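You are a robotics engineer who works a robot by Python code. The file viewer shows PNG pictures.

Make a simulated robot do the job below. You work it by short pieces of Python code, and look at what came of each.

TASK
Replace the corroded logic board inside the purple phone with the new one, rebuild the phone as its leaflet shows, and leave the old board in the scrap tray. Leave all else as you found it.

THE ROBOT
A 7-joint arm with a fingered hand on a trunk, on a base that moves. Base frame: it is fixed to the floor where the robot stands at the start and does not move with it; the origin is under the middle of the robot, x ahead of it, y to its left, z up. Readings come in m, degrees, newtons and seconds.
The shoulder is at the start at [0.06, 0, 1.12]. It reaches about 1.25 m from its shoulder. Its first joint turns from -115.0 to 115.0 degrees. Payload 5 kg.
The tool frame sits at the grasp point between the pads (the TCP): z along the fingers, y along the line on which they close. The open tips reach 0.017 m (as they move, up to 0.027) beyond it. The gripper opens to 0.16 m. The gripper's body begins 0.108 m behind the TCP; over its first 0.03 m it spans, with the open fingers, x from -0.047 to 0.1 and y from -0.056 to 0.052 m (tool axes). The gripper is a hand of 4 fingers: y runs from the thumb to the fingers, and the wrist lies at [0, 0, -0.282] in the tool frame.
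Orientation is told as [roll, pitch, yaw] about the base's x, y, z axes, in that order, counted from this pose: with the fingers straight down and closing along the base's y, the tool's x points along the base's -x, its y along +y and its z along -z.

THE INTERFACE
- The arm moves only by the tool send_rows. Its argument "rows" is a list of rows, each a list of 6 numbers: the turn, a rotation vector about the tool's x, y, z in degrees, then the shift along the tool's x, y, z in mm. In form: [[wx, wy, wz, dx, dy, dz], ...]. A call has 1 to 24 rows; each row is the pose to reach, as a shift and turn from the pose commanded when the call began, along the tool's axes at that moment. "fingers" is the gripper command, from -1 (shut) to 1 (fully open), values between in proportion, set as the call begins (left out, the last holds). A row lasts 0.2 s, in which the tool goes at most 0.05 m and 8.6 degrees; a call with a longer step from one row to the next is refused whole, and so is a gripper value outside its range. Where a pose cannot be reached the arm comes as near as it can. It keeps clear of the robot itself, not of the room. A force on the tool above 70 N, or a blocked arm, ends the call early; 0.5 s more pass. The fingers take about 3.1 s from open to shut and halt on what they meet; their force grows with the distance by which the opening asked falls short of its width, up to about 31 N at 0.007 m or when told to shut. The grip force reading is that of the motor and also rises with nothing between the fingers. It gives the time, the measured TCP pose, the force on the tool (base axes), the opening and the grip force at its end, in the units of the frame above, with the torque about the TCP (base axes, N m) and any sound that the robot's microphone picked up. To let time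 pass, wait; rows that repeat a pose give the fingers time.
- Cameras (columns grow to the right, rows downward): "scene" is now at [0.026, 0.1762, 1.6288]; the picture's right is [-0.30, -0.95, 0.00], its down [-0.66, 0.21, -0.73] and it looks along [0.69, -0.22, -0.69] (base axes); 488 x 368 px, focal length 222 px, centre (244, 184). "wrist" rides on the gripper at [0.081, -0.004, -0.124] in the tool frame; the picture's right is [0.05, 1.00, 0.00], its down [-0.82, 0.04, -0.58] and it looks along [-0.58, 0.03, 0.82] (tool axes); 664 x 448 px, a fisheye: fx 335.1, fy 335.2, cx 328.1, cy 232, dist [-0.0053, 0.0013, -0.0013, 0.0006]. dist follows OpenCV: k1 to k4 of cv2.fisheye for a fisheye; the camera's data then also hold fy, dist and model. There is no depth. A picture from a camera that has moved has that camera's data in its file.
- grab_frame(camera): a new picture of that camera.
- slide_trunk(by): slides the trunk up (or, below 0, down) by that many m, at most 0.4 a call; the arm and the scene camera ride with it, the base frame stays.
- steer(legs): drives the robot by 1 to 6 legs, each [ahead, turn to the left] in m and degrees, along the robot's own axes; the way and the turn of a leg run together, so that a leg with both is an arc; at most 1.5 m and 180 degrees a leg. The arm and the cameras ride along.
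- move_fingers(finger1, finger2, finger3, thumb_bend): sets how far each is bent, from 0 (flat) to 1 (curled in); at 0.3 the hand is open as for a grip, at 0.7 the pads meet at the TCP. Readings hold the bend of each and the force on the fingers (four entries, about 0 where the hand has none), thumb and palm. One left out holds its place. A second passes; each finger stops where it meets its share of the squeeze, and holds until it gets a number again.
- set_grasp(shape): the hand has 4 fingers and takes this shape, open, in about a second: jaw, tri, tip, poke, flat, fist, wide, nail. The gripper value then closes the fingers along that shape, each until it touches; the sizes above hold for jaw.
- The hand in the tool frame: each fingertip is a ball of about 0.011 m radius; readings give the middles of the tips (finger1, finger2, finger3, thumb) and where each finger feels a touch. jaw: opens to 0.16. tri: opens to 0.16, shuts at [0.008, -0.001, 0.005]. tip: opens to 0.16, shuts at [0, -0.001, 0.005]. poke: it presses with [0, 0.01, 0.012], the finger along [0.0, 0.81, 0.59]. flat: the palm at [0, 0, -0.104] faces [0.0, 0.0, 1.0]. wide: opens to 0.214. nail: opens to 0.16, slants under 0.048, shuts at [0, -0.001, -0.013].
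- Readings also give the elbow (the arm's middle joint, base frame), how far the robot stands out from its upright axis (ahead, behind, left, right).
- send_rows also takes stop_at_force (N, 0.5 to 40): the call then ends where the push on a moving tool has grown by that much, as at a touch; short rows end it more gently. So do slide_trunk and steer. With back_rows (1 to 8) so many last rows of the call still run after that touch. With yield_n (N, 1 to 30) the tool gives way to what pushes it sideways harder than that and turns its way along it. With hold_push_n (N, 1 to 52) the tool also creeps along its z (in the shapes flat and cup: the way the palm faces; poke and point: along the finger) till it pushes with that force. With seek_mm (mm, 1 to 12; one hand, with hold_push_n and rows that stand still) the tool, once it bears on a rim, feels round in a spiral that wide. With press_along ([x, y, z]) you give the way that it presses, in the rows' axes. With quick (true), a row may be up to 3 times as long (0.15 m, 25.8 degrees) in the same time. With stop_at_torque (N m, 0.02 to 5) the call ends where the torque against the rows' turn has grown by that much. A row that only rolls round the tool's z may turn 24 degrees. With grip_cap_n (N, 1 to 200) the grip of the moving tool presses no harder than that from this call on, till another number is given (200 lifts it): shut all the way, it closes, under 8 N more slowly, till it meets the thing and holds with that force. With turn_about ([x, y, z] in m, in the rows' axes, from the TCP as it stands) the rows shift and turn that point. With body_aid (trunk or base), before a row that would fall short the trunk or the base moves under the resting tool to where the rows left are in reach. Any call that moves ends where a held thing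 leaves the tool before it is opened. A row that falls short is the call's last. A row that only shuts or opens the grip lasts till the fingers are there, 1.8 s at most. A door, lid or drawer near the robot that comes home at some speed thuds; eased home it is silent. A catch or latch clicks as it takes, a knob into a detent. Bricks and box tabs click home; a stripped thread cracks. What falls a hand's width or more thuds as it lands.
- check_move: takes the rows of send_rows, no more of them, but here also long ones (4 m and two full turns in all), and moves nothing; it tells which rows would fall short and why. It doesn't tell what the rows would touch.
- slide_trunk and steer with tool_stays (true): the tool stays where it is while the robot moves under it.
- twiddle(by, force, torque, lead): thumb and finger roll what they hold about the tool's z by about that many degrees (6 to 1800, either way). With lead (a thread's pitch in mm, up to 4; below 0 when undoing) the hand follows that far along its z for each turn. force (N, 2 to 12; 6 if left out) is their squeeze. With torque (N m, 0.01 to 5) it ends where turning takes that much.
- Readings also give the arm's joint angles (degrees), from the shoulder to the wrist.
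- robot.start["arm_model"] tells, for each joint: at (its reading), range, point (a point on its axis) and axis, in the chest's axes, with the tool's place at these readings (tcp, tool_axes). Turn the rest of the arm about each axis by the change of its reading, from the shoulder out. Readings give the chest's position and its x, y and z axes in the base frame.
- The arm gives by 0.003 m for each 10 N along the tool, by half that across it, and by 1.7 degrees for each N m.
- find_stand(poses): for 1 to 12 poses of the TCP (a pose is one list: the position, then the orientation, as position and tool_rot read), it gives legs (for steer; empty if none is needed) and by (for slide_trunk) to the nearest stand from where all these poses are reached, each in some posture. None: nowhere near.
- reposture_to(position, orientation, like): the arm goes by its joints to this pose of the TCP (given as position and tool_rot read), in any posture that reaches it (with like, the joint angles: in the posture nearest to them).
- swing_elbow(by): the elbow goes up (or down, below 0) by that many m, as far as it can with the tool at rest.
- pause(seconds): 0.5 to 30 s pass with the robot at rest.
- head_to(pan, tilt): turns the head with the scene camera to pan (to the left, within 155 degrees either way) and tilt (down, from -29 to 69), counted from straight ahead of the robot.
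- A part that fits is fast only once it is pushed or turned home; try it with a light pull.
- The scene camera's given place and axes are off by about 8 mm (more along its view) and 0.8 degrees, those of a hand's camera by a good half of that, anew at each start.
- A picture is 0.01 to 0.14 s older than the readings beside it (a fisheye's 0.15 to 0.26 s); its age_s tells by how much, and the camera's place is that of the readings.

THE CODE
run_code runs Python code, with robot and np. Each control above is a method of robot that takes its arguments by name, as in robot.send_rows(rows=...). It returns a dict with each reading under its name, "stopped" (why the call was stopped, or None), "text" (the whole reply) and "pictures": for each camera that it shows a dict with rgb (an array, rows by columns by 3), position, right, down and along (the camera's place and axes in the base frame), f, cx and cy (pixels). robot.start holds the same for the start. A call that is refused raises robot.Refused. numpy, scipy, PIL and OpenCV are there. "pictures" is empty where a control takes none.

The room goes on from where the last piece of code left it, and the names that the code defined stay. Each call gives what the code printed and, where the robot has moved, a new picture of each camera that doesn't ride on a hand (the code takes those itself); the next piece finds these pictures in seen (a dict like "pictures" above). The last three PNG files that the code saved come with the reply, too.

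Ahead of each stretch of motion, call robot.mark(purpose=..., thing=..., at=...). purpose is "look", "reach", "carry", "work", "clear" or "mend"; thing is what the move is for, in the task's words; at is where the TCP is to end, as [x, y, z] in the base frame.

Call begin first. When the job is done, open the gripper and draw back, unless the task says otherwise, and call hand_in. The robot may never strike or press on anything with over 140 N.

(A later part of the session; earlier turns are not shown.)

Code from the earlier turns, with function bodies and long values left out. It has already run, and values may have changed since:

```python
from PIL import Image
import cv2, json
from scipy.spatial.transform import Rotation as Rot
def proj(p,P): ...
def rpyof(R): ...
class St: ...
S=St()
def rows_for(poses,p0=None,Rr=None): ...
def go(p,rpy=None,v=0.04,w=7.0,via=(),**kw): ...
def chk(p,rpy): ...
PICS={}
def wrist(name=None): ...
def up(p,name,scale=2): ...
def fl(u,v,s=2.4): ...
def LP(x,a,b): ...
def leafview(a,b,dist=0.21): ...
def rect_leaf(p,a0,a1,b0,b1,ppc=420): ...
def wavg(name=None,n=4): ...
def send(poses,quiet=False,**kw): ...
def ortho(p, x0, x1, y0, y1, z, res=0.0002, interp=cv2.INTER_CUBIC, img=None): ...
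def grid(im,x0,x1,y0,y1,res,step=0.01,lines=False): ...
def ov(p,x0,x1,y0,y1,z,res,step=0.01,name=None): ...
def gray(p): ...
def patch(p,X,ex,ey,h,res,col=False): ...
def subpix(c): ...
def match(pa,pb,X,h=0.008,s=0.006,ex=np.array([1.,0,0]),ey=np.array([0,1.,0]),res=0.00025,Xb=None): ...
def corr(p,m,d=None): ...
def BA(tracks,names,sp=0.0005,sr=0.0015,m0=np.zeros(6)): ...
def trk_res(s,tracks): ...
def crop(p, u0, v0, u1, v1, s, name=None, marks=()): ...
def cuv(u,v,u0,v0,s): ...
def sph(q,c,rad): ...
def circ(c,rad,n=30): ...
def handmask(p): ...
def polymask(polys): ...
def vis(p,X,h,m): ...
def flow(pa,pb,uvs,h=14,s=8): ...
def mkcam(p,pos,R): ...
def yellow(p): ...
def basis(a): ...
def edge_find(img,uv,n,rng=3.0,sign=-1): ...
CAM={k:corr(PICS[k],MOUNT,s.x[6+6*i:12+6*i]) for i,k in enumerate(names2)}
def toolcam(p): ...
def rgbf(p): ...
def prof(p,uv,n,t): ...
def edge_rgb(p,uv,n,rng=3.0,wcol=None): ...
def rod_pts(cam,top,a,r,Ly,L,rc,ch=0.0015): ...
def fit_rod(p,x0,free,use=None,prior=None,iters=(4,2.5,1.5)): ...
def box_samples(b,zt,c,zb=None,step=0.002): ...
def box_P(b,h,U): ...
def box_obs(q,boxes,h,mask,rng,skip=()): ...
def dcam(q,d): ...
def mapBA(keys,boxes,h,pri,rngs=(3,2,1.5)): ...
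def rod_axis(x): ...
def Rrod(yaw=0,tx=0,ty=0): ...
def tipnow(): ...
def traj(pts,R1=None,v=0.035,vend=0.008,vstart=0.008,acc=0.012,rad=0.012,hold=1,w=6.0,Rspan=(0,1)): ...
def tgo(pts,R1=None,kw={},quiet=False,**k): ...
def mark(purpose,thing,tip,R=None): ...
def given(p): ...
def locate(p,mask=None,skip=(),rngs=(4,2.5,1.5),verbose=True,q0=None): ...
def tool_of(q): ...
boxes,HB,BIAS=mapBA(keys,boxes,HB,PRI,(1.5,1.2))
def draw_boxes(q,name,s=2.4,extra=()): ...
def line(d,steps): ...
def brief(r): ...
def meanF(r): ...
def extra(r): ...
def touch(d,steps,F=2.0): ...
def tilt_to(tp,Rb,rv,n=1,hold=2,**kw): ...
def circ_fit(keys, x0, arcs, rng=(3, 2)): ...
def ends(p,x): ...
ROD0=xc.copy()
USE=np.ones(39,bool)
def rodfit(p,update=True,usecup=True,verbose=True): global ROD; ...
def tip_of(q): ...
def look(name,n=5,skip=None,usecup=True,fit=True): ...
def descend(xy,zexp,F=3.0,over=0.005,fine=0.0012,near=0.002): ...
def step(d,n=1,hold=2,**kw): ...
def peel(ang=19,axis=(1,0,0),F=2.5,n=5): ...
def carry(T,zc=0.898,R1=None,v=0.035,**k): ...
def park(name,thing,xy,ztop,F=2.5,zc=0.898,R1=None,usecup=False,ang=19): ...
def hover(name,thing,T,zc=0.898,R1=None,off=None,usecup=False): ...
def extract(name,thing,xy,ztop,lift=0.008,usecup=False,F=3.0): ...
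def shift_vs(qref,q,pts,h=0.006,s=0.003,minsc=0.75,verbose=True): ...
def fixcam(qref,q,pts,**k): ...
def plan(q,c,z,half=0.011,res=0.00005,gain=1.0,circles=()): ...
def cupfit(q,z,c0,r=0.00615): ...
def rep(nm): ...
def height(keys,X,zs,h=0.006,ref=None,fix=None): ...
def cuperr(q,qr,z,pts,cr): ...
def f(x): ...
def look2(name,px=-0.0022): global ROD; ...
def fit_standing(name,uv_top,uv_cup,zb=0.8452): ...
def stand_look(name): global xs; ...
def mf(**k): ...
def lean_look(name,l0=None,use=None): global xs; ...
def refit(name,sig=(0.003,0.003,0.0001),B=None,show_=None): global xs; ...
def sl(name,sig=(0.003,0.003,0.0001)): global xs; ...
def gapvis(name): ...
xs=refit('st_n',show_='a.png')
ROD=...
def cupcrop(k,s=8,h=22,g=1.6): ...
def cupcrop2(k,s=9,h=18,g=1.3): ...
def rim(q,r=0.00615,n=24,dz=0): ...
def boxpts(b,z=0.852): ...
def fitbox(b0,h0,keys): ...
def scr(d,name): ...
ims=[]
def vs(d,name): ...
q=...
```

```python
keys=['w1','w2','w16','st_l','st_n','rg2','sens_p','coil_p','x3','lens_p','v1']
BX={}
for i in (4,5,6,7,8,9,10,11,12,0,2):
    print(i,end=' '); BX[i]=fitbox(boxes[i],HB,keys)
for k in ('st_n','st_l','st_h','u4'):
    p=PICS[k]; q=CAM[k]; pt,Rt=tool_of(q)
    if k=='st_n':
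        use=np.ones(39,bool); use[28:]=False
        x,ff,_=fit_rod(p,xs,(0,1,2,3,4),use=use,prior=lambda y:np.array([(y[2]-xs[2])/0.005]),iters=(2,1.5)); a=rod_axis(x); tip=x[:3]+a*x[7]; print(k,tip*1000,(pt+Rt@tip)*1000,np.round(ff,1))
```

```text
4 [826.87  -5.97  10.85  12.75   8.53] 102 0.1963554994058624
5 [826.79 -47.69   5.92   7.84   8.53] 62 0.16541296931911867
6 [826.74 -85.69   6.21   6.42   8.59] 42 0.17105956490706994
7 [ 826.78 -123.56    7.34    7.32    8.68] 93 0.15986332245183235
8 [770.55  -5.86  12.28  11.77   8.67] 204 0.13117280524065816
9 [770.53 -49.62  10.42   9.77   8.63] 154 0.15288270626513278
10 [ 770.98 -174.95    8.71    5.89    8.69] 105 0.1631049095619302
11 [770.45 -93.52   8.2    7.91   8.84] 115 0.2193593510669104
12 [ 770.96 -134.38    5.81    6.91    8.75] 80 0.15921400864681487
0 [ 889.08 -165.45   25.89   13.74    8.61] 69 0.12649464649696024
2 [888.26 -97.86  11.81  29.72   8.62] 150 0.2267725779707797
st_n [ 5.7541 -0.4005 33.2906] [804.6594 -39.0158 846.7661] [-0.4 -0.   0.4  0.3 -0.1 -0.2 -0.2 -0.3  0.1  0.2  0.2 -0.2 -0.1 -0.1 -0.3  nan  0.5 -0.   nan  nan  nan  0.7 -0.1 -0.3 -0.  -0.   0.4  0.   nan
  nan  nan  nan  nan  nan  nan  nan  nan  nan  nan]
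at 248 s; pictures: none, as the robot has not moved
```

```python
mark('clear','fingerprint sensor',tipnow()+[0.003,0,0.008])
r=step([0.003,0,0.008],3,2)
q=look('v5',usecup=False); Image.fromarray(np.clip(crop(q,305,235,375,300,12)*1.5,0,255).astype(np.uint8)).save('a.png')
```

```text
tip [ 832.8 -123.3  860.9] F [-0.12  0.03 -0.1 ] Tq [0.0, 0.0, 0.03] grip 30.8 []
rod tip [ 5.57 -0.77 31.49] pitch 5.40 roll -4.44 med 0.12 pinch x 3.07
loc n 274 med 0.171 d [-2.78  0.28  0.12] [-0.21 -0.1   0.28]
v5 tip [ 828.4  -122.76  862.89] lean [-23.94  -1.37] off [-3.27  0.76  1.46] ['touch: [-, [0.0002, 0.0053, 0.0049], -, [-0.0002, -0.0063, 0.004]]']
at 249 s; pictures: scene, a.png
```

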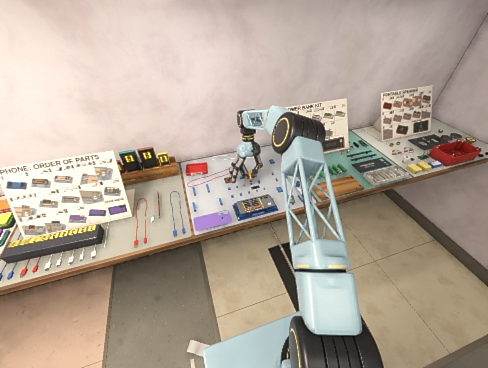

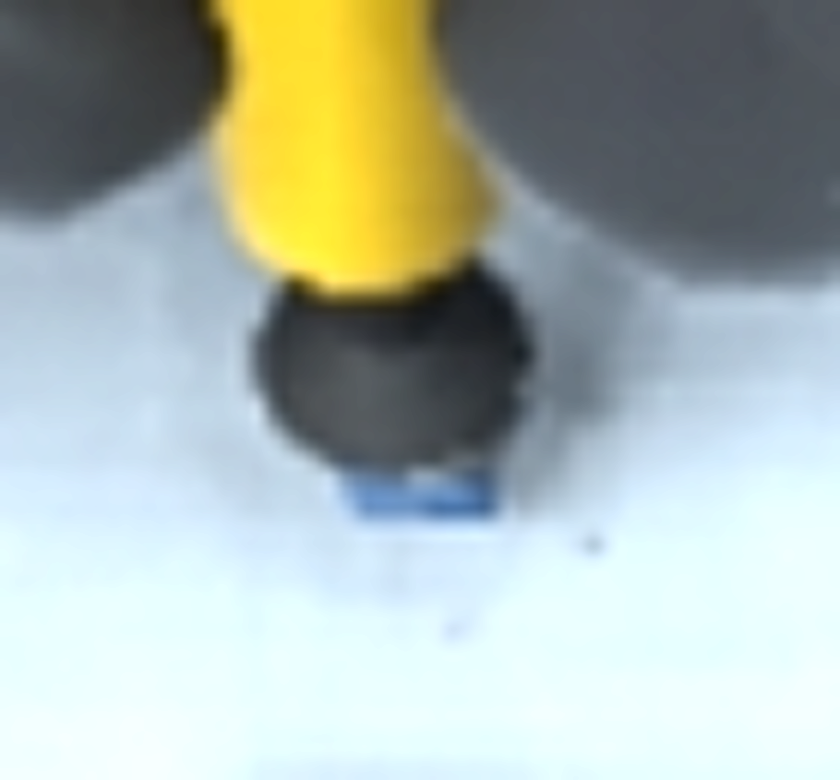

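```python
ims=[]
for k in ['lens_o','lens_h','lens_p','lens_r','lens_r1','coil_o','coil_p','coil_r']:
    im=crop(PICS[k],270,205,410,315,3); im=np.clip(im*1.3,0,255).astype(np.uint8); cv2.putText(im,k,(5,20),cv2.FONT_HERSHEY_SIMPLEX,0.7,(255,0,0),2); ims.append(im)
Image.fromarray(np.vstack([np.hstack(ims[:4]),np.hstack(ims[4:])])).save('a.png')
ims=[]
for k in ['c4','c6','t6','c7']:
    im=crop(PICS[k],120,150,560,400,2); cv2.putText(im,k,(5,20),cv2.FONT_HERSHEY_SIMPLEX,0.7,(255,0,0),2); ims.append(im)
Image.fromarray(np.vstack([np.hstack(ims[:2]),np.hstack(ims[2:])])).save('b.png')
```

```text
at 249 s; pictures: a.png, b.png
```

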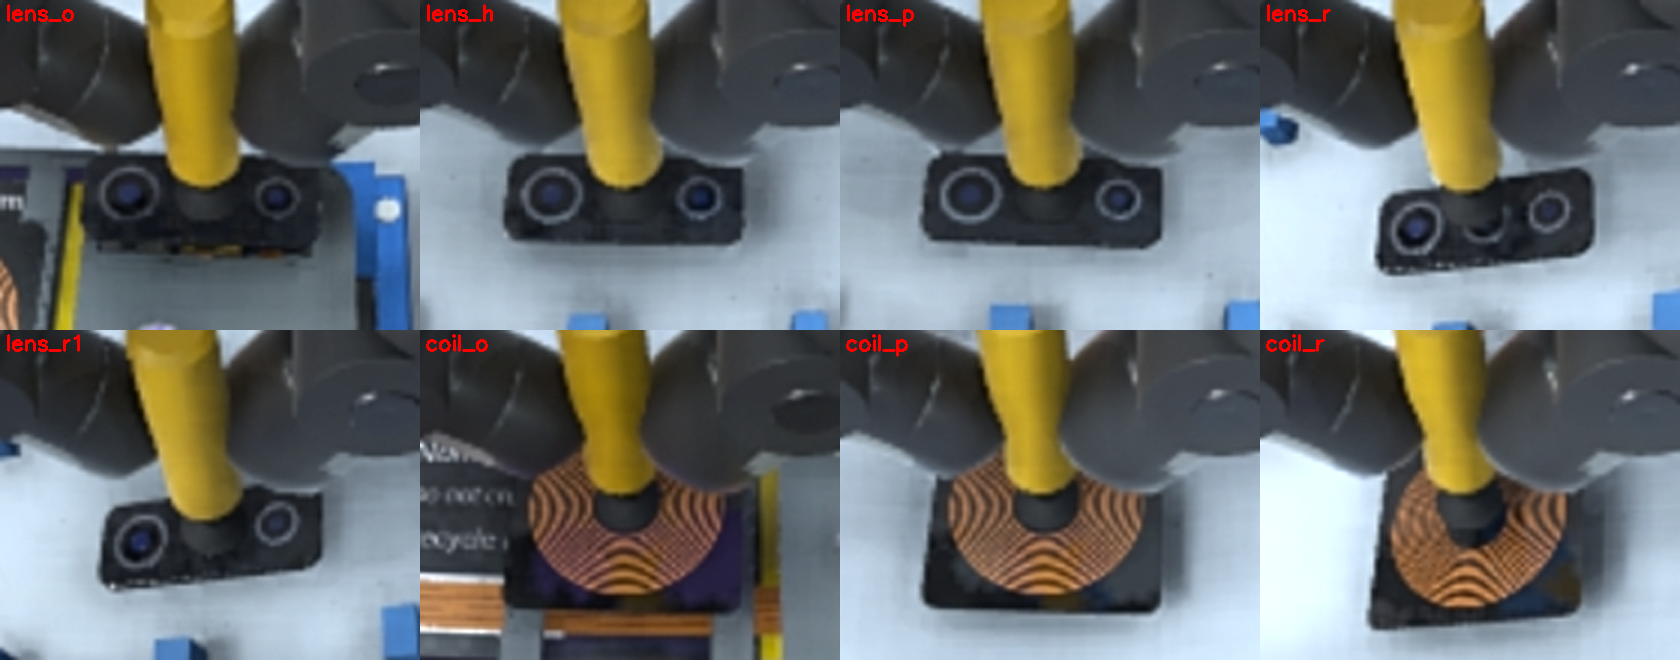

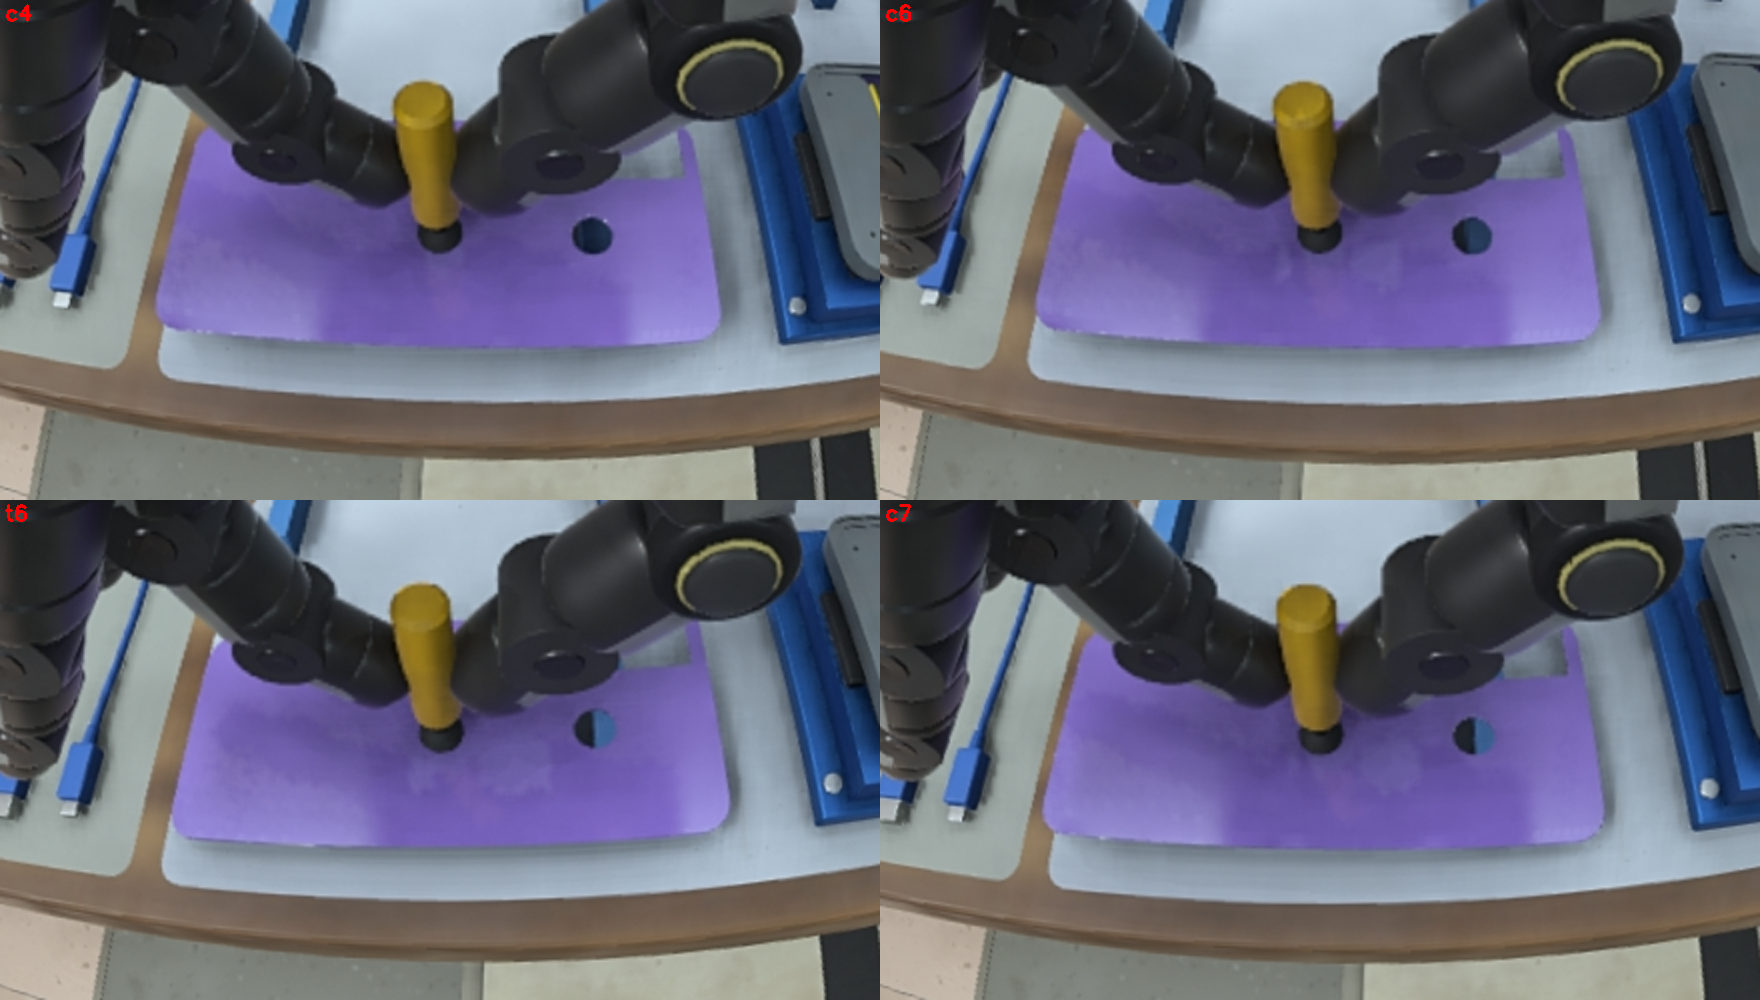

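```python
for k in ['lens_h','lens_p','lens_r1','lens_r']:
    q=CAM.get(k); p=PICS[k]
    if q is None: q=locate(p,skip=S.skip,verbose=False); CAM[k]=q
    pt,Rt=tool_of(q); tp=p.get('tip',PICS['lens_p']['tip']); print(k,np.round((pt+Rt@tp)*1000,1),np.round(rpyof(Rt),1))
ims=[]
for k in ['lens_p','lens_r1','lens_r']:
    ims.append(np.clip(ov(CAM[k],0.78,0.815,-0.17,-0.11,0.8463,0.0001)*1.3,0,255).astype(np.uint8))
Image.fromarray(np.vstack(ims)).save('a.png')
```

```text
lens_h [ 796.9 -141.   856. ] [2.4 0.1 0.1]
lens_p [ 798.3 -139.5  846.3] [ 2.4 -0.1  0. ]
lens_r1 [ 796.7 -139.6  848.4] [23.2 -0.1 -0.1]
lens_r [ 796.9 -139.3  856. ] [23.2 -0.1 -0. ]
at 249 s; pictures: a.png
```

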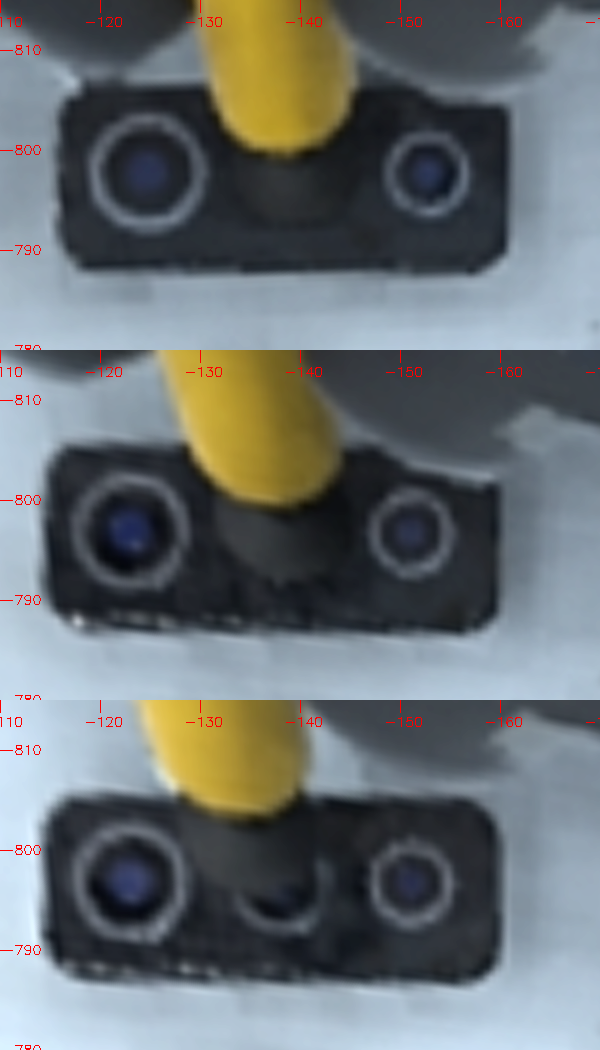

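```python
def rectp(q,O,U,V,nu,nv,res):
    uu,vv=np.meshgrid(np.arange(nu)*res,np.arange(nv)*res); P=np.array(O)+uu[...,None]*np.array(U)+vv[...,None]*np.array(V)
    uv=proj(q,P.reshape(-1,3)).reshape(nv,nu,2).astype(np.float32); return cv2.remap(q['rgb'],uv[...,0],uv[...,1],cv2.INTER_CUBIC)
ims=[]
for k in ('w2','w16'):
    im=np.clip(rectp(CAM[k],[0.66,-0.169,0.882],[1,0,0],[0,0,-1],1200,500,0.00005)*1.9,0,255).astype(np.uint8)
    for z in range(858,882,2): cv2.putText(im,str(z),(2,int((882-z)*20)+4),cv2.FONT_HERSHEY_SIMPLEX,0.45,(255,0,0),1)
    for x in range(660,720,5): cv2.putText(im,str(x),((x-660)*20-12,12),cv2.FONT_HERSHEY_SIMPLEX,0.45,(255,0,0),1)
    ims.append(im)
Image.fromarray(np.vstack(ims)).save('a.png')
ims=[]
for k in ('w2','w16'):
    im=np.clip(rectp(CAM[k],[0.704,-0.18,0.882],[0,1,0],[0,0,-1],1400,400,0.0001)*1.9,0,255).astype(np.uint8)
    for z in range(846,882,4): cv2.putText(im,str(z),(2,int((882-z)*10)+4),cv2.FONT_HERSHEY_SIMPLEX,0.45,(255,0,0),1)
    for y in range(-180,-40,10): cv2.putText(im,str(y),((y+180)*10-12,12),cv2.FONT_HERSHEY_SIMPLEX,0.45,(255,0,0),1)
    ims.append(im)
Image.fromarray(np.vstack(ims)).save('b.png')
Image.fromarray(np.clip(crop(PICS['v5'],0,330,664,448,2.6)*1.4,0,255).astype(np.uint8)).save('c.png')
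```

```text
at 249 s; pictures: a.png, b.png, c.png
```

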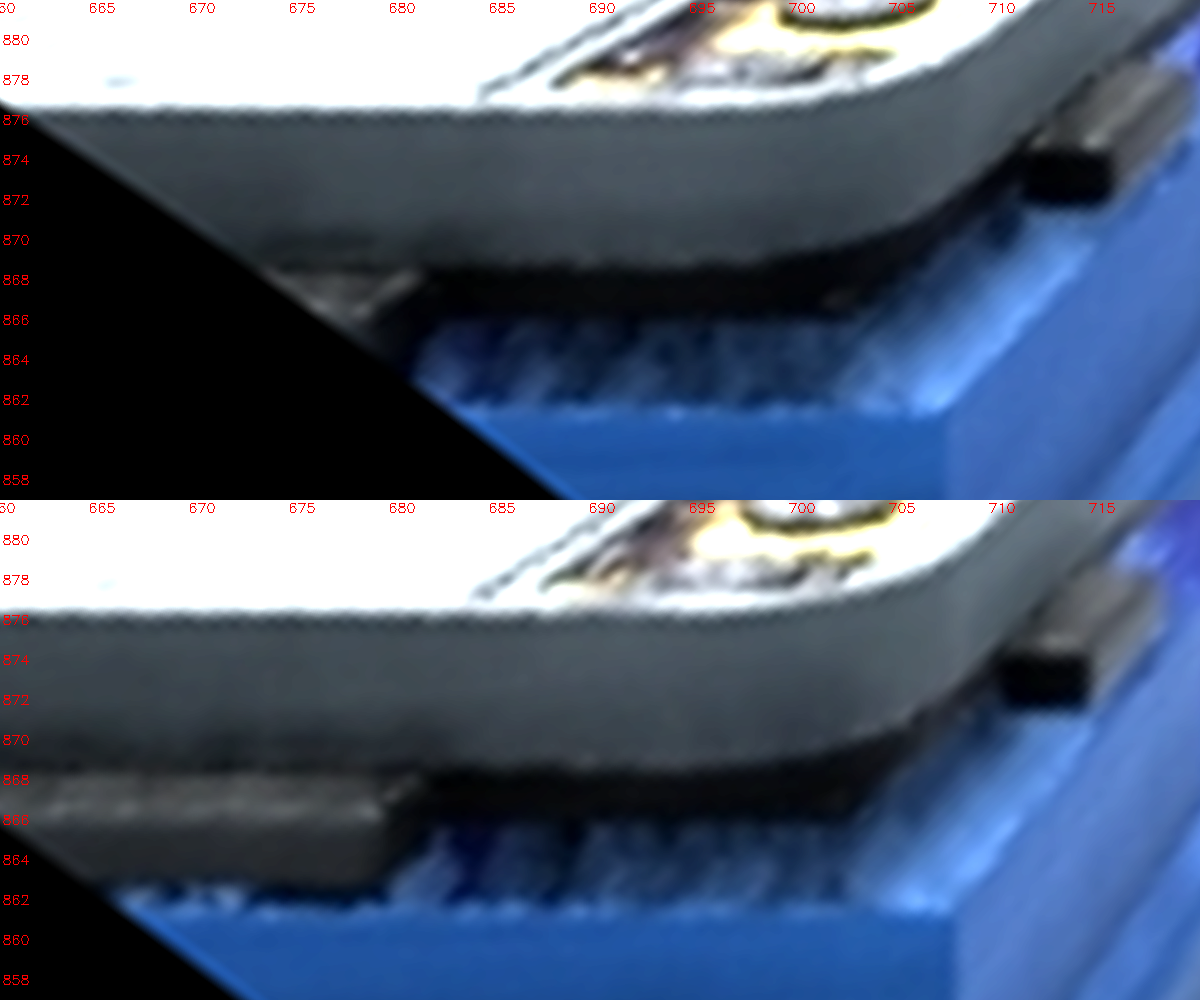

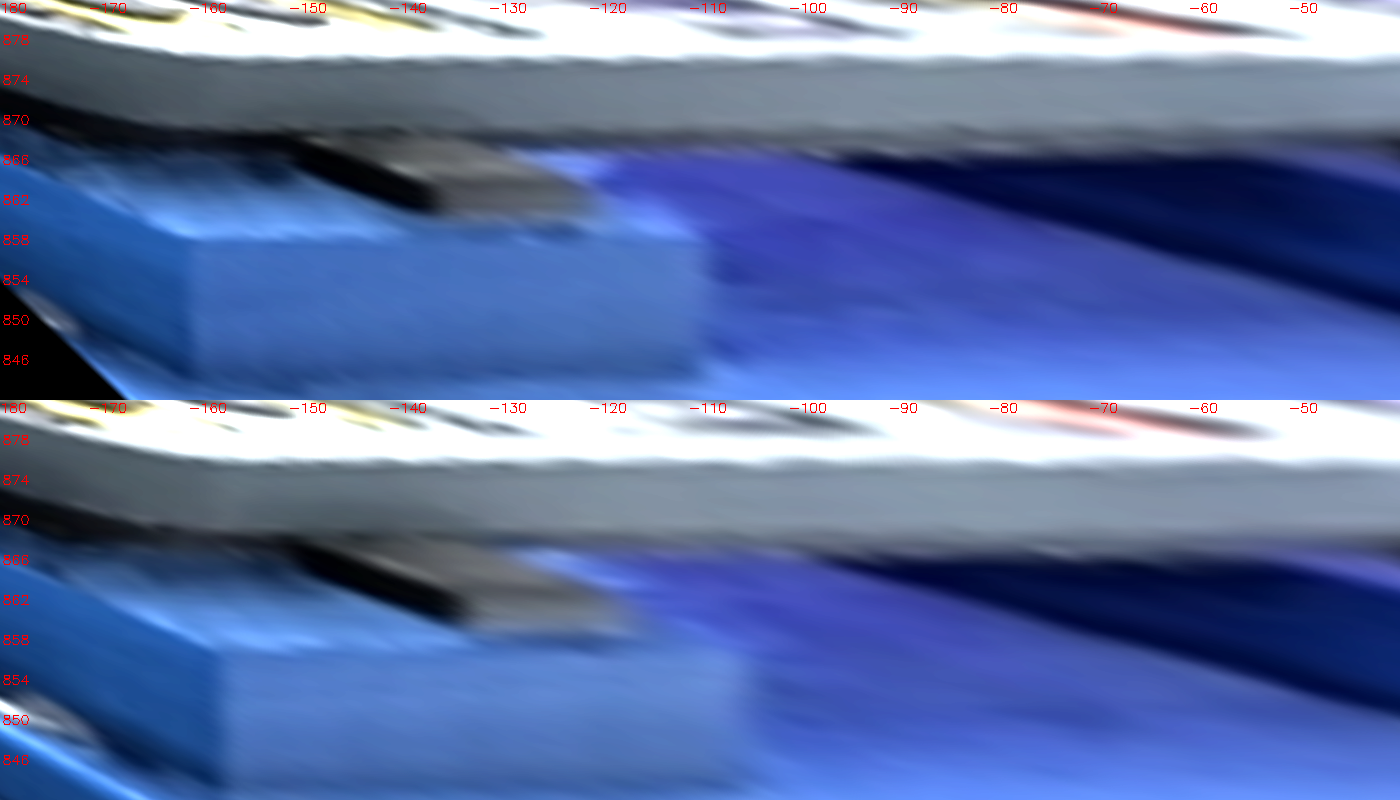

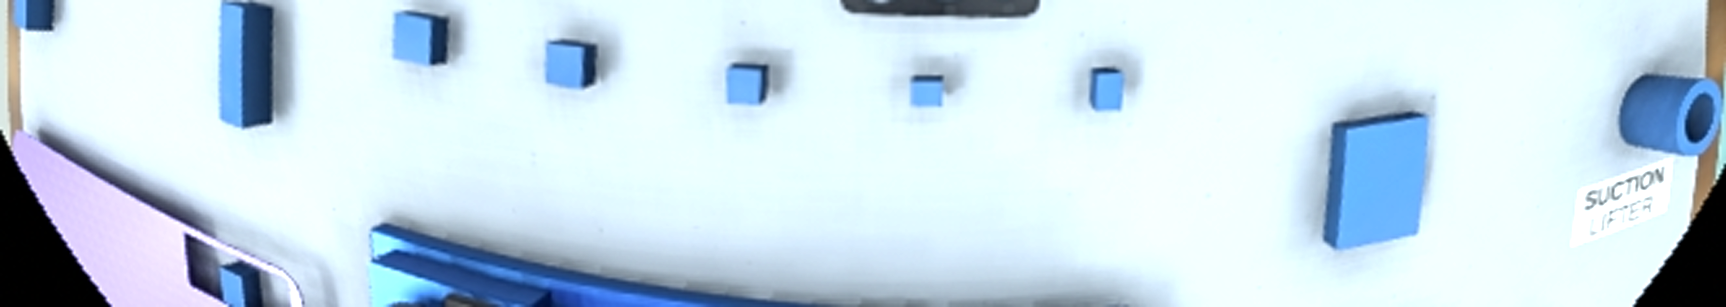

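```python
ref=PICS['x1']['rod']
for k in ['sens_p','x1','x2','x3','x4','x5','x6','x7','p0']:
    p=PICS[k]; q=CAM.get(k) or locate(p,skip=S.skip,verbose=False); use=USE.copy(); use[28:]=False
    x,ff,_=fit_rod(p,p.get('rod',ref),(0,1,2,3,4),use=use,prior=lambda y:np.array([(y[2]+y[7]*rod_axis(y)[2]-0.0349)/0.00005]),iters=(4,2,1.5))
    a=rod_axis(x); tip=x[:3]+a*x[7]; pt,Rt=tool_of(q); print(k,np.round(tip*1000,2),np.round((pt+Rt@tip)*1000,2),np.round(np.degrees(np.arcsin((Rt@a)[:2])),1))
print()
for k in ['c5','c6','t2','t4','t6','t9','t12','t15','t18']:
    p=PICS[k]; q=CAM.get(k) or locate(p,skip=S.skip,verbose=False); use=USE.copy(); use[28:]=False
    x0=PICS['c6'].get('rod',PICS['c2'].get('rod',ROD0))
    x,ff,_=fit_rod(p,x0,(0,1,2,3,4),use=use,prior=lambda y:np.array([(y[2]+y[7]*rod_axis(y)[2]-0.0365)/0.00005]),iters=(4,2,1.5))
    a=rod_axis(x); tip=x[:3]+a*x[7]; pt,Rt=tool_of(q); print(k,np.round(tip*1000,2),'roll %.2f'%np.degrees(x[4]),np.round((pt+Rt@tip)*1000,2),np.round(np.degrees(np.arcsin((Rt@a)[:2])),1),'med %.2f'%np.nanmedian(abs(ff)))
```

```text
sens_p [ 2.04 -1.77 34.91] [797.37 -91.41 844.99] [-0.3 -0.2]
x1 [ 1.77 -1.39 34.9 ] [796.98 -90.74 846.8 ] [-0.1 19.4]
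x2 [ 2.06 -1.01 34.89] [797.35 -90.23 846.12] [-1.  19.7]
x3 [ 2.52 -0.61 34.9 ] [797.35 -90.01 845.62] [-2.  19.6]
x4 [ 2.01 -1.5  34.9 ] [797.29 -90.43 852.03] [-0.5 18.9]
x5 [ 2.24 -1.33 34.9 ] [797.09 -90.57 845.02] [-0.4  0.7]
x6 [ 1.68 -2.03 34.9 ] [797.49 -85.61 844.63] [-0.1 -1. ]
x7 [ 1.94 -1.66 34.9 ] [797.41 -85.13 844.78] [-0.4 -0.3]
p0 [ 2.71 -1.18 34.9 ] [797.71 -38.14 846.17] [-1.7 16.2]

c5 [ 4.14 -1.44 36.51] roll -3.44 [652.14 115.41 854.11] [0.3 1.3] med 0.11
c6 [ 4.14 -1.66 36.51] roll -3.70 [652.07 115.35 858.24] [0.4 1. ] med 0.11
t2 [ 4.32 -1.79 36.5 ] roll -3.88 [651.66 115.21 854.37] [0.3 2.6] med 0.09
t4 [ 4.4  -2.26 36.5 ] roll -4.84 [652.15 115.29 854.41] [0.3 3.7] med 0.10
t6 [ 3.88 -2.27 36.5 ] roll -4.96 [652.22 115.45 854.76] [0.9 5.7] med 0.13
t9 [ 4.87 -2.48 36.5 ] roll -5.06 [651.43 115.24 855.02] [0.2 8.5] med 0.19
t12 [ 4.95 -1.88 36.49] roll -4.28 [651.7  114.92 855.01] [-0.  12.3] med 0.19
t15 [ 5.28 -1.66 36.49] roll -4.02 [651.64 114.91 855.29] [-0.7 15.6] med 0.11
t18 [ 4.87 -1.8  36.5 ] roll -4.12 [651.53 115.02 855.91] [ 0.1 18.6] med 0.21
at 249 s; pictures: none, as the robot has not moved
```

```python
DEPTH=None
def rodfit(p,update=True,usecup=True,verbose=True):
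    """the depth of the tip is held at the value found by touching (DEPTH)"""
    global ROD
    x0=ROD.copy(); use=USE.copy()
    if not usecup: use[28:]=False
    pri=lambda y:np.array([(y[0]+y[3]*(0.005-y[2])-DEPTH[0])/0.0007,(y[2]+y[7]*rod_axis(y)[2]-DEPTH[1])/0.0001,(y[3]-x0[3])/0.03])
    x,f,pts=fit_rod(p,x0,(0,1,2,3,4),use=use,prior=pri,iters=(4,2.5,1.5)); a=rod_axis(x); tip=x[:3]+a*x[7]
    if verbose: print('rod tip',np.round(tip*1000,2),'pitch %.2f roll %.2f'%tuple(np.degrees(x[3:5])),'med %.2f'%np.nanmedian(abs(f)),'pinch x %.2f'%(1000*(x[0]+x[3]*(0.005-x[2]))))
    if update: ROD=x; S.ax=a; S.tip=tip
    p['rod']=x; p['tip']=tip; p['ax']=a
    return x
DEPTH=(0.0016,0.0338)
q=look('v5',usecup=False)
R1=Rrod(); S.off=np.array([-0.002,0.0005,0.0021])
T=np.array([0.8278,-0.1226,0.8565]); mark('mend','fingerprint sensor',[0.8278,-0.1226,0.8535],R1)
tgo([T-S.off],R1,quiet=True,hold=2,w=7.5); q=look('v6',usecup=False)
r=descend((0.8278,-0.1226),0.8536,F=2.5,over=0.003,fine=0.0008)
q=look('v7',usecup=False)
```

```text
rod tip [ 4.81 -0.68 33.76] pitch 6.90 roll -4.64 med 0.12 pinch x 1.35
loc n 274 med 0.167 d [-2.79  0.3   0.12] [-0.21 -0.1   0.28]
v5 tip [ 828.36 -122.55  860.5 ] lean [-25.27  -1.56] off [-3.29  0.76  1.46] ['touch: [-, [0.0002, 0.0053, 0.0049], -, [-0.0002, -0.0063, 0.004]]']
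rod tip [ 4.7  -0.8  33.76] pitch 6.58 roll -4.65 med 0.14 pinch x 1.40
loc n 283 med 0.169 d [-0.83 -0.72  2.3 ] [-0.09 -0.23  0.18]
v6 tip [ 827.73 -121.34  855.81] lean [ 0.14 -0.25] off [-2.17  1.88  1.41] ['touch: [-, [0.0005, 0.0063, 0.0051], -, [0.0002, -0.0052, 0.0036]]']
descend: stopped in row 7:  of 8 tip [ 830.  -124.5  853. ] F [0.0, -0.9, 0.9] 31.3 []
rod tip [ 4.72 -0.75 33.75] pitch 6.73 roll -4.62 med 0.19 pinch x 1.35
loc n 282 med 0.187 d [-1.75 -0.93  1.46] [-0.09 -0.16  0.08]
v7 tip [ 828.64 -123.75  853.72] lean [-0.1  -0.16] off [-1.31  0.68  0.74] ['touch: [-, [-0.0003, 0.0056, 0.0046], -, [0.0004, -0.0067, 0.0042]]']
at 252 s; pictures: scene
```

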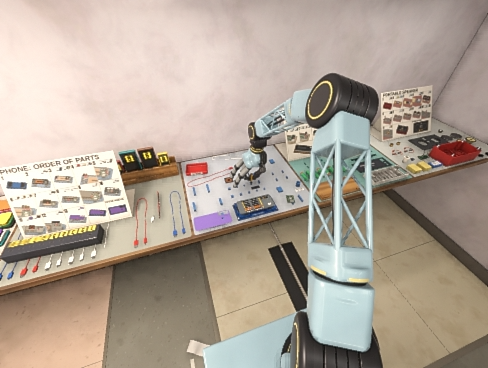

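```python
DEL=np.array([0.0015,0.0015,0])
def turn(rv,n,F=None,rise=0.0,hold=1,**kw):
    """turn the lifter about its tip by the world rotation vector rv (degrees)"""
    pv=S.tip-DEL; tp=S.p+S.R@pv; Rb=S.R.copy(); ps_=[]
    for f in np.arange(1,n+1)/n:
        R=Rot.from_rotvec(np.radians(rv)*f).as_matrix()@Rb; ps_.append((tp+[0,0,rise*f]-R@pv,R))
    if F: kw['hold_push_n']=F
    r=send(ps_+[ps_[-1]]*hold,quiet=True,**kw)
    if F: z=S.R[:,2]; S.p=ps_[-1][0]+z*((S.p-ps_[-1][0])@z)
    print('turn: F',r['force'],'Tq',r['ft_torque'],'grip',r['finger_force'],extra(r)); return r
mark('mend','fingerprint sensor',tipnow())
r=turn([0,0,-48],7,F=3.0); q=look('v8',usecup=False); a=crop(q,305,235,375,300,10)
r=step([0,0,0.005],2,2); q=look('v9',usecup=False); b=crop(q,305,235,375,300,10)
Image.fromarray(np.clip(np.hstack([a,b])*1.5,0,255).astype(np.uint8)).save('a.png')
```

```text
turn: F [0.1, 0.0, 2.2] Tq [-0.02, -0.04, -0.01] grip 30.4 []
rod tip [ 4.31 -0.7  33.75] pitch 6.11 roll -4.76 med 0.11 pinch x 1.24
loc n 206 med 0.166 d [-2.63 -2.22  0.05] [-0.07 -0.07  0.06]
v8 tip [ 829.03 -124.25  853.68] lean [ 0.69 -0.54] off [-2.93 -0.15  1.22] ['touch: [-, [0.0, 0.0055, 0.0047], -, [-0.0002, -0.0057, 0.0042]]']
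tip [ 832.  -124.1  857.5] F [ 0.36  0.18 -0.28] Tq [-0.01, -0.01, 0.0] grip 31.5 []
rod tip [ 4.62 -0.95 33.76] pitch 6.48 roll -5.15 med 0.11 pinch x 1.36
loc n 204 med 0.169 d [-4.24 -1.73  0.76] [-0.18 -0.09  0.16]
v9 tip [ 828.51 -123.81  857.21] lean [ 0.12 -0.55] off [-3.06  0.23 -0.19] ['touch: [-, [-0.0003, 0.0061, 0.0048], -, [-0.0003, -0.0061, 0.0038]]']
at 255 s; pictures: scene, a.png
```

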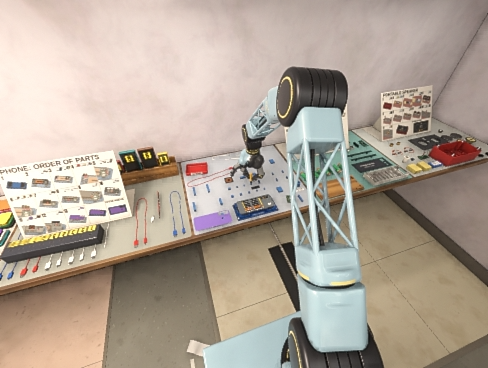

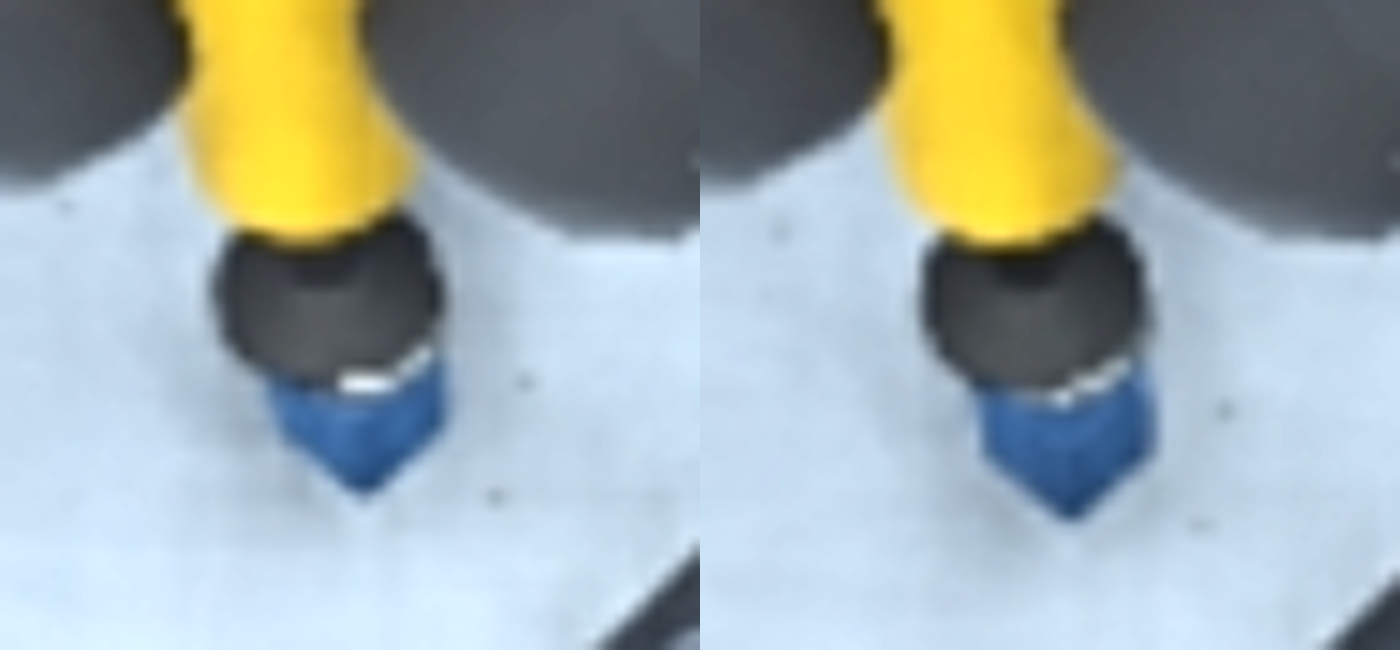

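```python
Rn=Rot.from_rotvec(np.radians([42,0,0])).as_matrix()@S.R; pT=tipnow()+[0,0.001,0.003]-Rn@S.tip
for nm,v in dict(c1=[0.1,-0.056,-0.108],c3=[-0.047,-0.056,-0.108],thumb=[0,-0.015,0.003],tj=[0,-0.04,-0.015],tk=[0,-0.06,-0.05],f1=[0.03,0.095,0.004],f3=[-0.03,0.095,0.004]).items(): print(nm,np.round(pT+Rn@np.array(v),3))
chk(pT,rpyof(Rn))
mark('mend','fingerprint sensor',tipnow(),Rn)
r=turn([42,0,0],6,rise=0.004,hold=2); q=look('v10',usecup=False)
r=descend((0.8275,-0.1222),0.8570,F=3.0,over=0.004,fine=0.0008); r=step([0,0,-0.0012],1,2); q=look('v11',usecup=False); a=crop(q,305,235,375,300,10)
r=step([0,0.001,0.006],2,2); q=look('v12',usecup=False); b=crop(q,305,235,375,300,10)
Image.fromarray(np.clip(np.hstack([a,b])*1.5,0,255).astype(np.uint8)).save('a.png')
```

```text
c1 [ 0.708 -0.178  0.979]
c3 [ 0.805 -0.27   0.919]
thumb [ 0.82  -0.152  0.875]
tj [ 0.799 -0.174  0.876]
tk [ 0.779 -0.206  0.892]
f1 [ 0.881 -0.083  0.942]
f3 [ 0.921 -0.121  0.918]
every row is in reach
fingertips at the last pose, as now bent (base frame): [[0.881, -0.082, 0.94], [0.841, -0.135, 0.885], [0.92, -0.119, 0.916], [0.82, -0.149, 0.873]]
turn: F [-0.3, 0.2, -0.3] Tq [0.04, 0.01, 0.0] grip 30.8 []
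rod tip [ 4.71 -1.02 33.77] pitch 6.34 roll -5.24 med 0.17 pinch x 1.52
loc n 176 med 0.149 d [-1.28  0.1   0.31] [-0.18  0.02  0.15]
v10 tip [ 827.9  -121.06  861.69] lean [-0.28 37.63] off [-3.56  3.46 -1.13] ['touch: [-, [0.0004, 0.0063, 0.0054], -, [0.0004, -0.0064, 0.0038]]']
descend: stopped in row 7:  of 9 tip [ 831.1 -125.7  857.2] F [0.4, -0.2, 2.2] 30.8 []
tip [ 831.1 -125.7  856. ] F [0.26 0.1  1.8 ] Tq [0.05, 0.02, -0.01] grip 30.5 []
rod tip [ 5.4  -0.42 33.73] pitch 7.87 roll -4.44 med 0.18 pinch x 1.45
loc n 177 med 0.168 d [-3.39 -0.13  0.3 ] [-0.08  0.05  0.03]
v11 tip [ 827.75 -123.36  857.08] lean [-0.6  38.97] off [-3.29  1.62  0.49] ['touch: [-, [0.0004, 0.0058, 0.0052], -, [-0.0001, -0.0064, 0.0049]]']
tip [ 831.  -124.   862.6] F [ 0.53  0.22 -0.45] Tq [-0.03, -0.01, 0.01] grip 30.8 []
rod tip [ 4.77 -1.02 33.76] pitch 6.53 roll -5.34 med 0.16 pinch x 1.49
loc n 69 med 0.11 d [ 0.25 -0.27  0.18] [-0.17 -0.06 -0.03]
v12 tip [ 832.75 -122.14  861.38] lean [-0.19 37.75] off [ 1.73  2.49 -0.62] ['touch: [-, [-0.0007, 0.005, 0.0049], -, [0.0001, -0.0061, 0.0039]]']
at 261 s; pictures: scene, a.png
```

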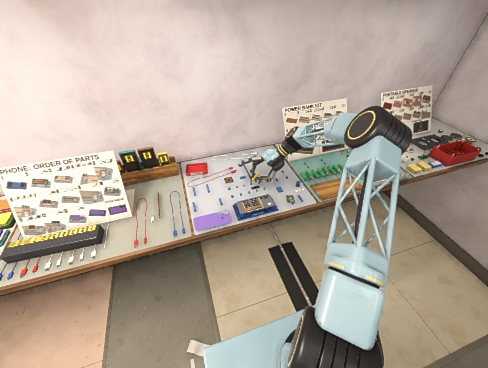

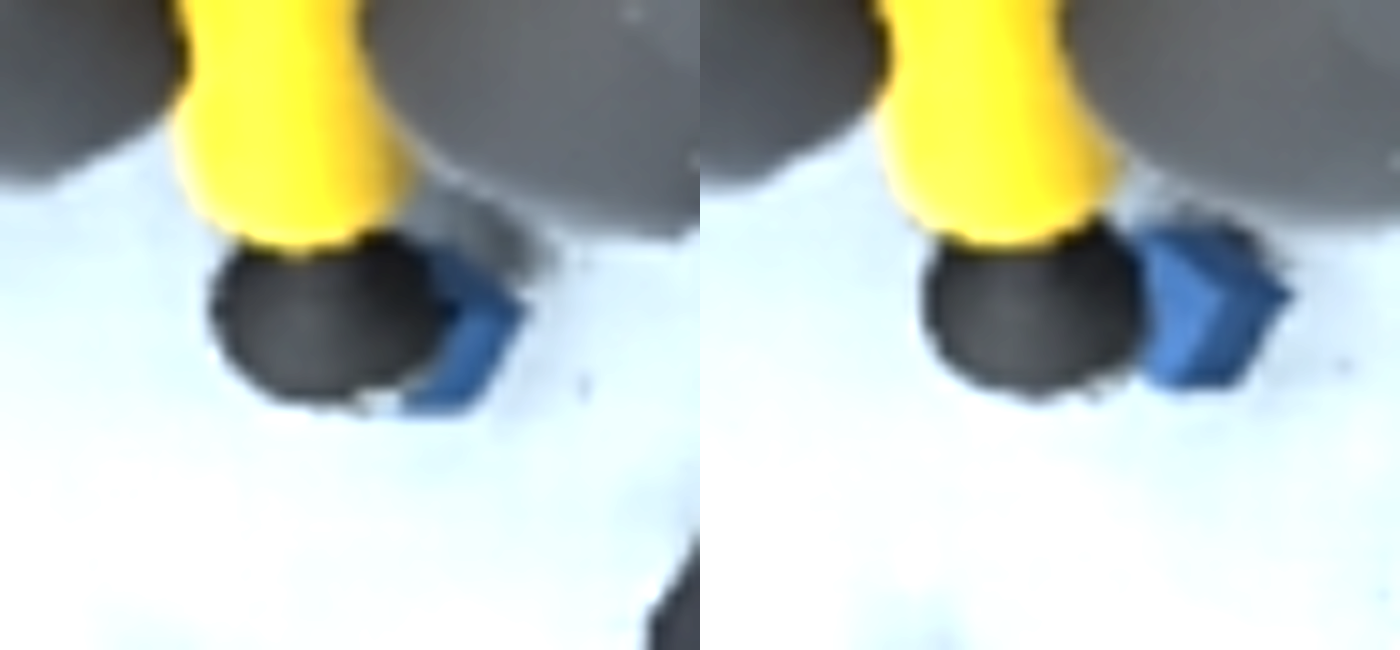

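```python
R1=Rrod(-48,0,9); S.off=np.array([-0.003,0.0003,0.001])
T=np.array([0.7165,-0.088,0.8665]); mark('mend','fingerprint sensor',T,R1)
t0=tipnow(); tgo([t0+[-0.004,0.002,0.012],T-S.off+[0.008,0,0.010],T-S.off],R1,quiet=True,hold=3,w=7.5,Rspan=(0.0,0.8),v=0.025); brief(S.last)
q=look('a1',usecup=False)
E=np.array([[0.7045,y,z] for y in np.arange(-0.11,-0.06,0.005) for z in (0.8763,0.866)])
crop(q,270,205,410,320,8,'a.png',[rim(q),E]); up(PICS['a1'],'b.png',2)
```

```text
stopped None pos [0.7239, -0.0873, 0.8988] F [-0.1, 0.0, 0.7] Tq [0.0, 0.02, -0.01] w 0.0089 ['mean force: [-0.02, 0.02, -0.29]', 'touch: [-, [-0.0004, 0.0063, 0.0046], -, [0.0002, -0.006, 0.0038]]']
rod tip [ 4.73 -1.14 33.77] pitch 6.14 roll -5.38 med 0.14 pinch x 1.65
loc n 244 med 0.152 d [-2.85 -2.66  0.41] [-0.1  -0.04  0.25]
a1 tip [716.47 -87.7  867.06] lean [-9.07 -0.45] off [-2.96  0.7   1.57] ['touch: [-, [-0.0004, 0.0063, 0.0046], -, [0.0002, -0.006, 0.0038]]']
at 263 s; pictures: scene, a.png, b.png
```

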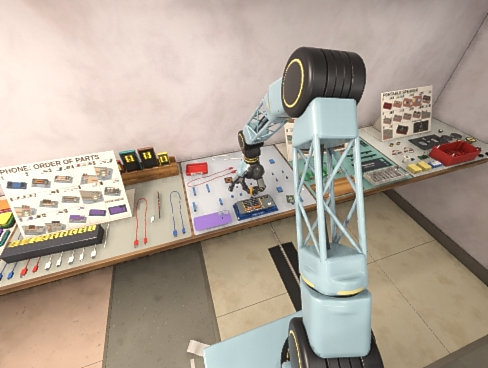

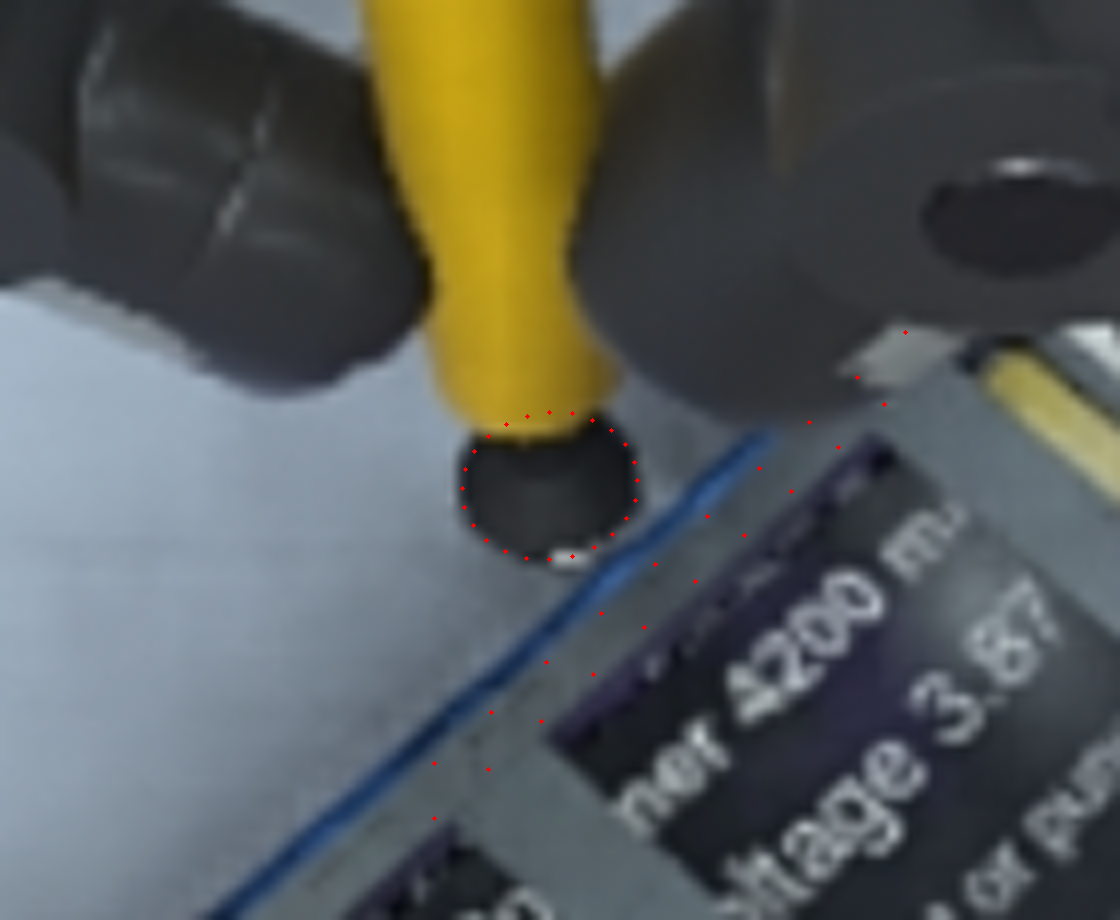

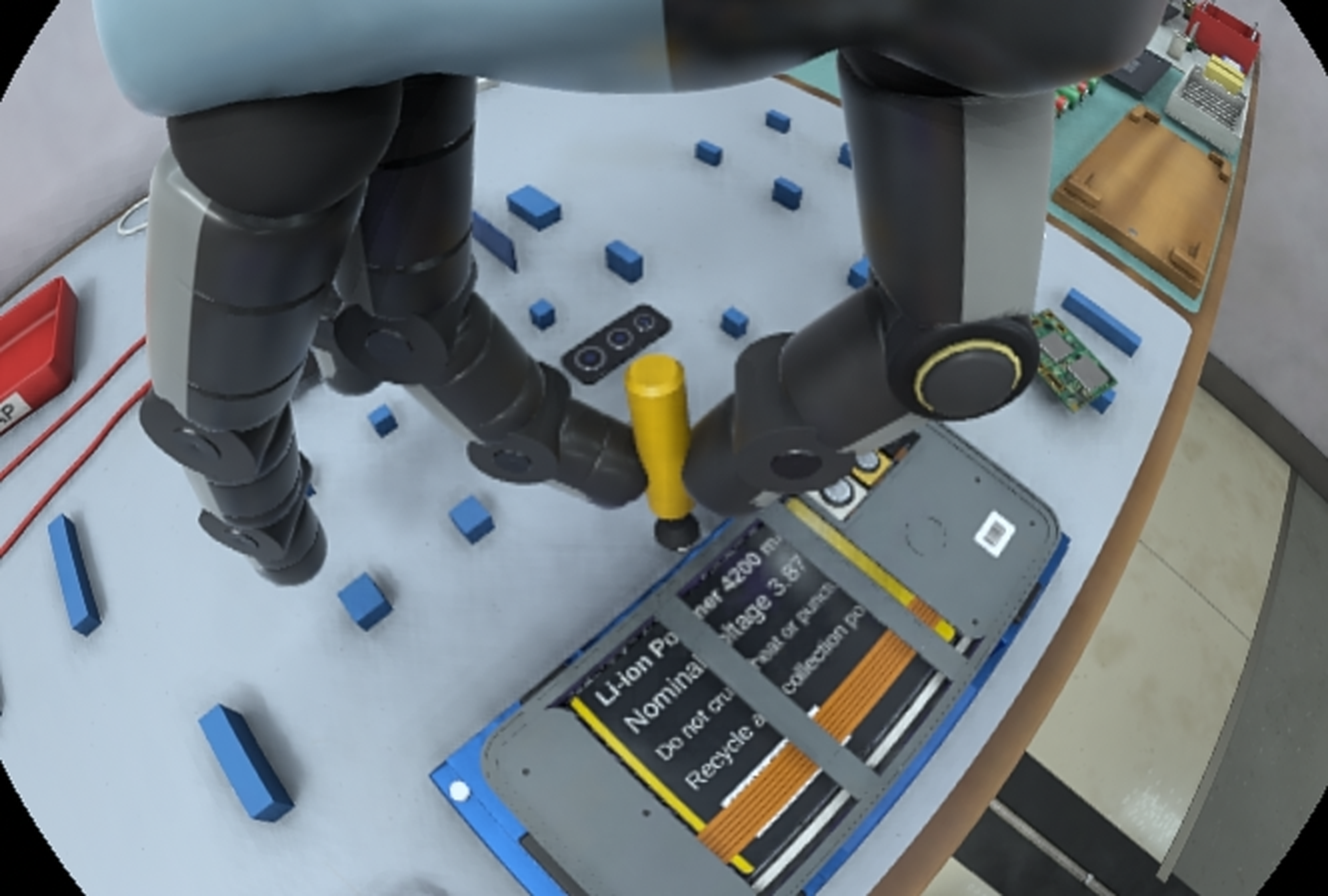

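```python
mark('mend','fingerprint sensor',[0.7085,-0.088,0.864])
t0=tipnow(); ps_=[np.array([x,-0.088,z])-S.off for x,z in [(0.7150,0.8650),(0.7130,0.8640),(0.7115,0.8640),(0.7102,0.8640),(0.7090,0.8640),(0.7090,0.8640),(0.7090,0.8640)]]
r=send([(t-S.R@S.tip,S.R) for t in ps_],quiet=True); brief(r)
q=look('a2',usecup=False); crop(q,300,235,380,305,12,'a.png',[rim(q)])
```

```text
stopped None pos [0.7178, -0.0875, 0.8959] F [0.9, 1.2, -0.5] Tq [-0.01, -0.02, 0.0] w 0.0089 ['mean force: [1.18, 0.66, -0.08]', 'touch: [-, [-0.0005, 0.006, 0.0052], -, [-0.0001, -0.0054, 0.0039]]']
rod tip [ 4.53 -0.94 33.77] pitch 5.60 roll -4.94 med 0.19 pinch x 1.72
loc n 254 med 0.148 d [-3.03 -3.37  1.21] [-0.29 -0.05  0.15]
a2 tip [709.5  -89.24 863.72] lean [-8.35 -0.53] off [-2.75 -0.52  1.29] ['touch: [-, [-0.0005, 0.006, 0.0052], -, [-0.0001, -0.0054, 0.0039]]']
at 265 s; pictures: scene, a.png
```

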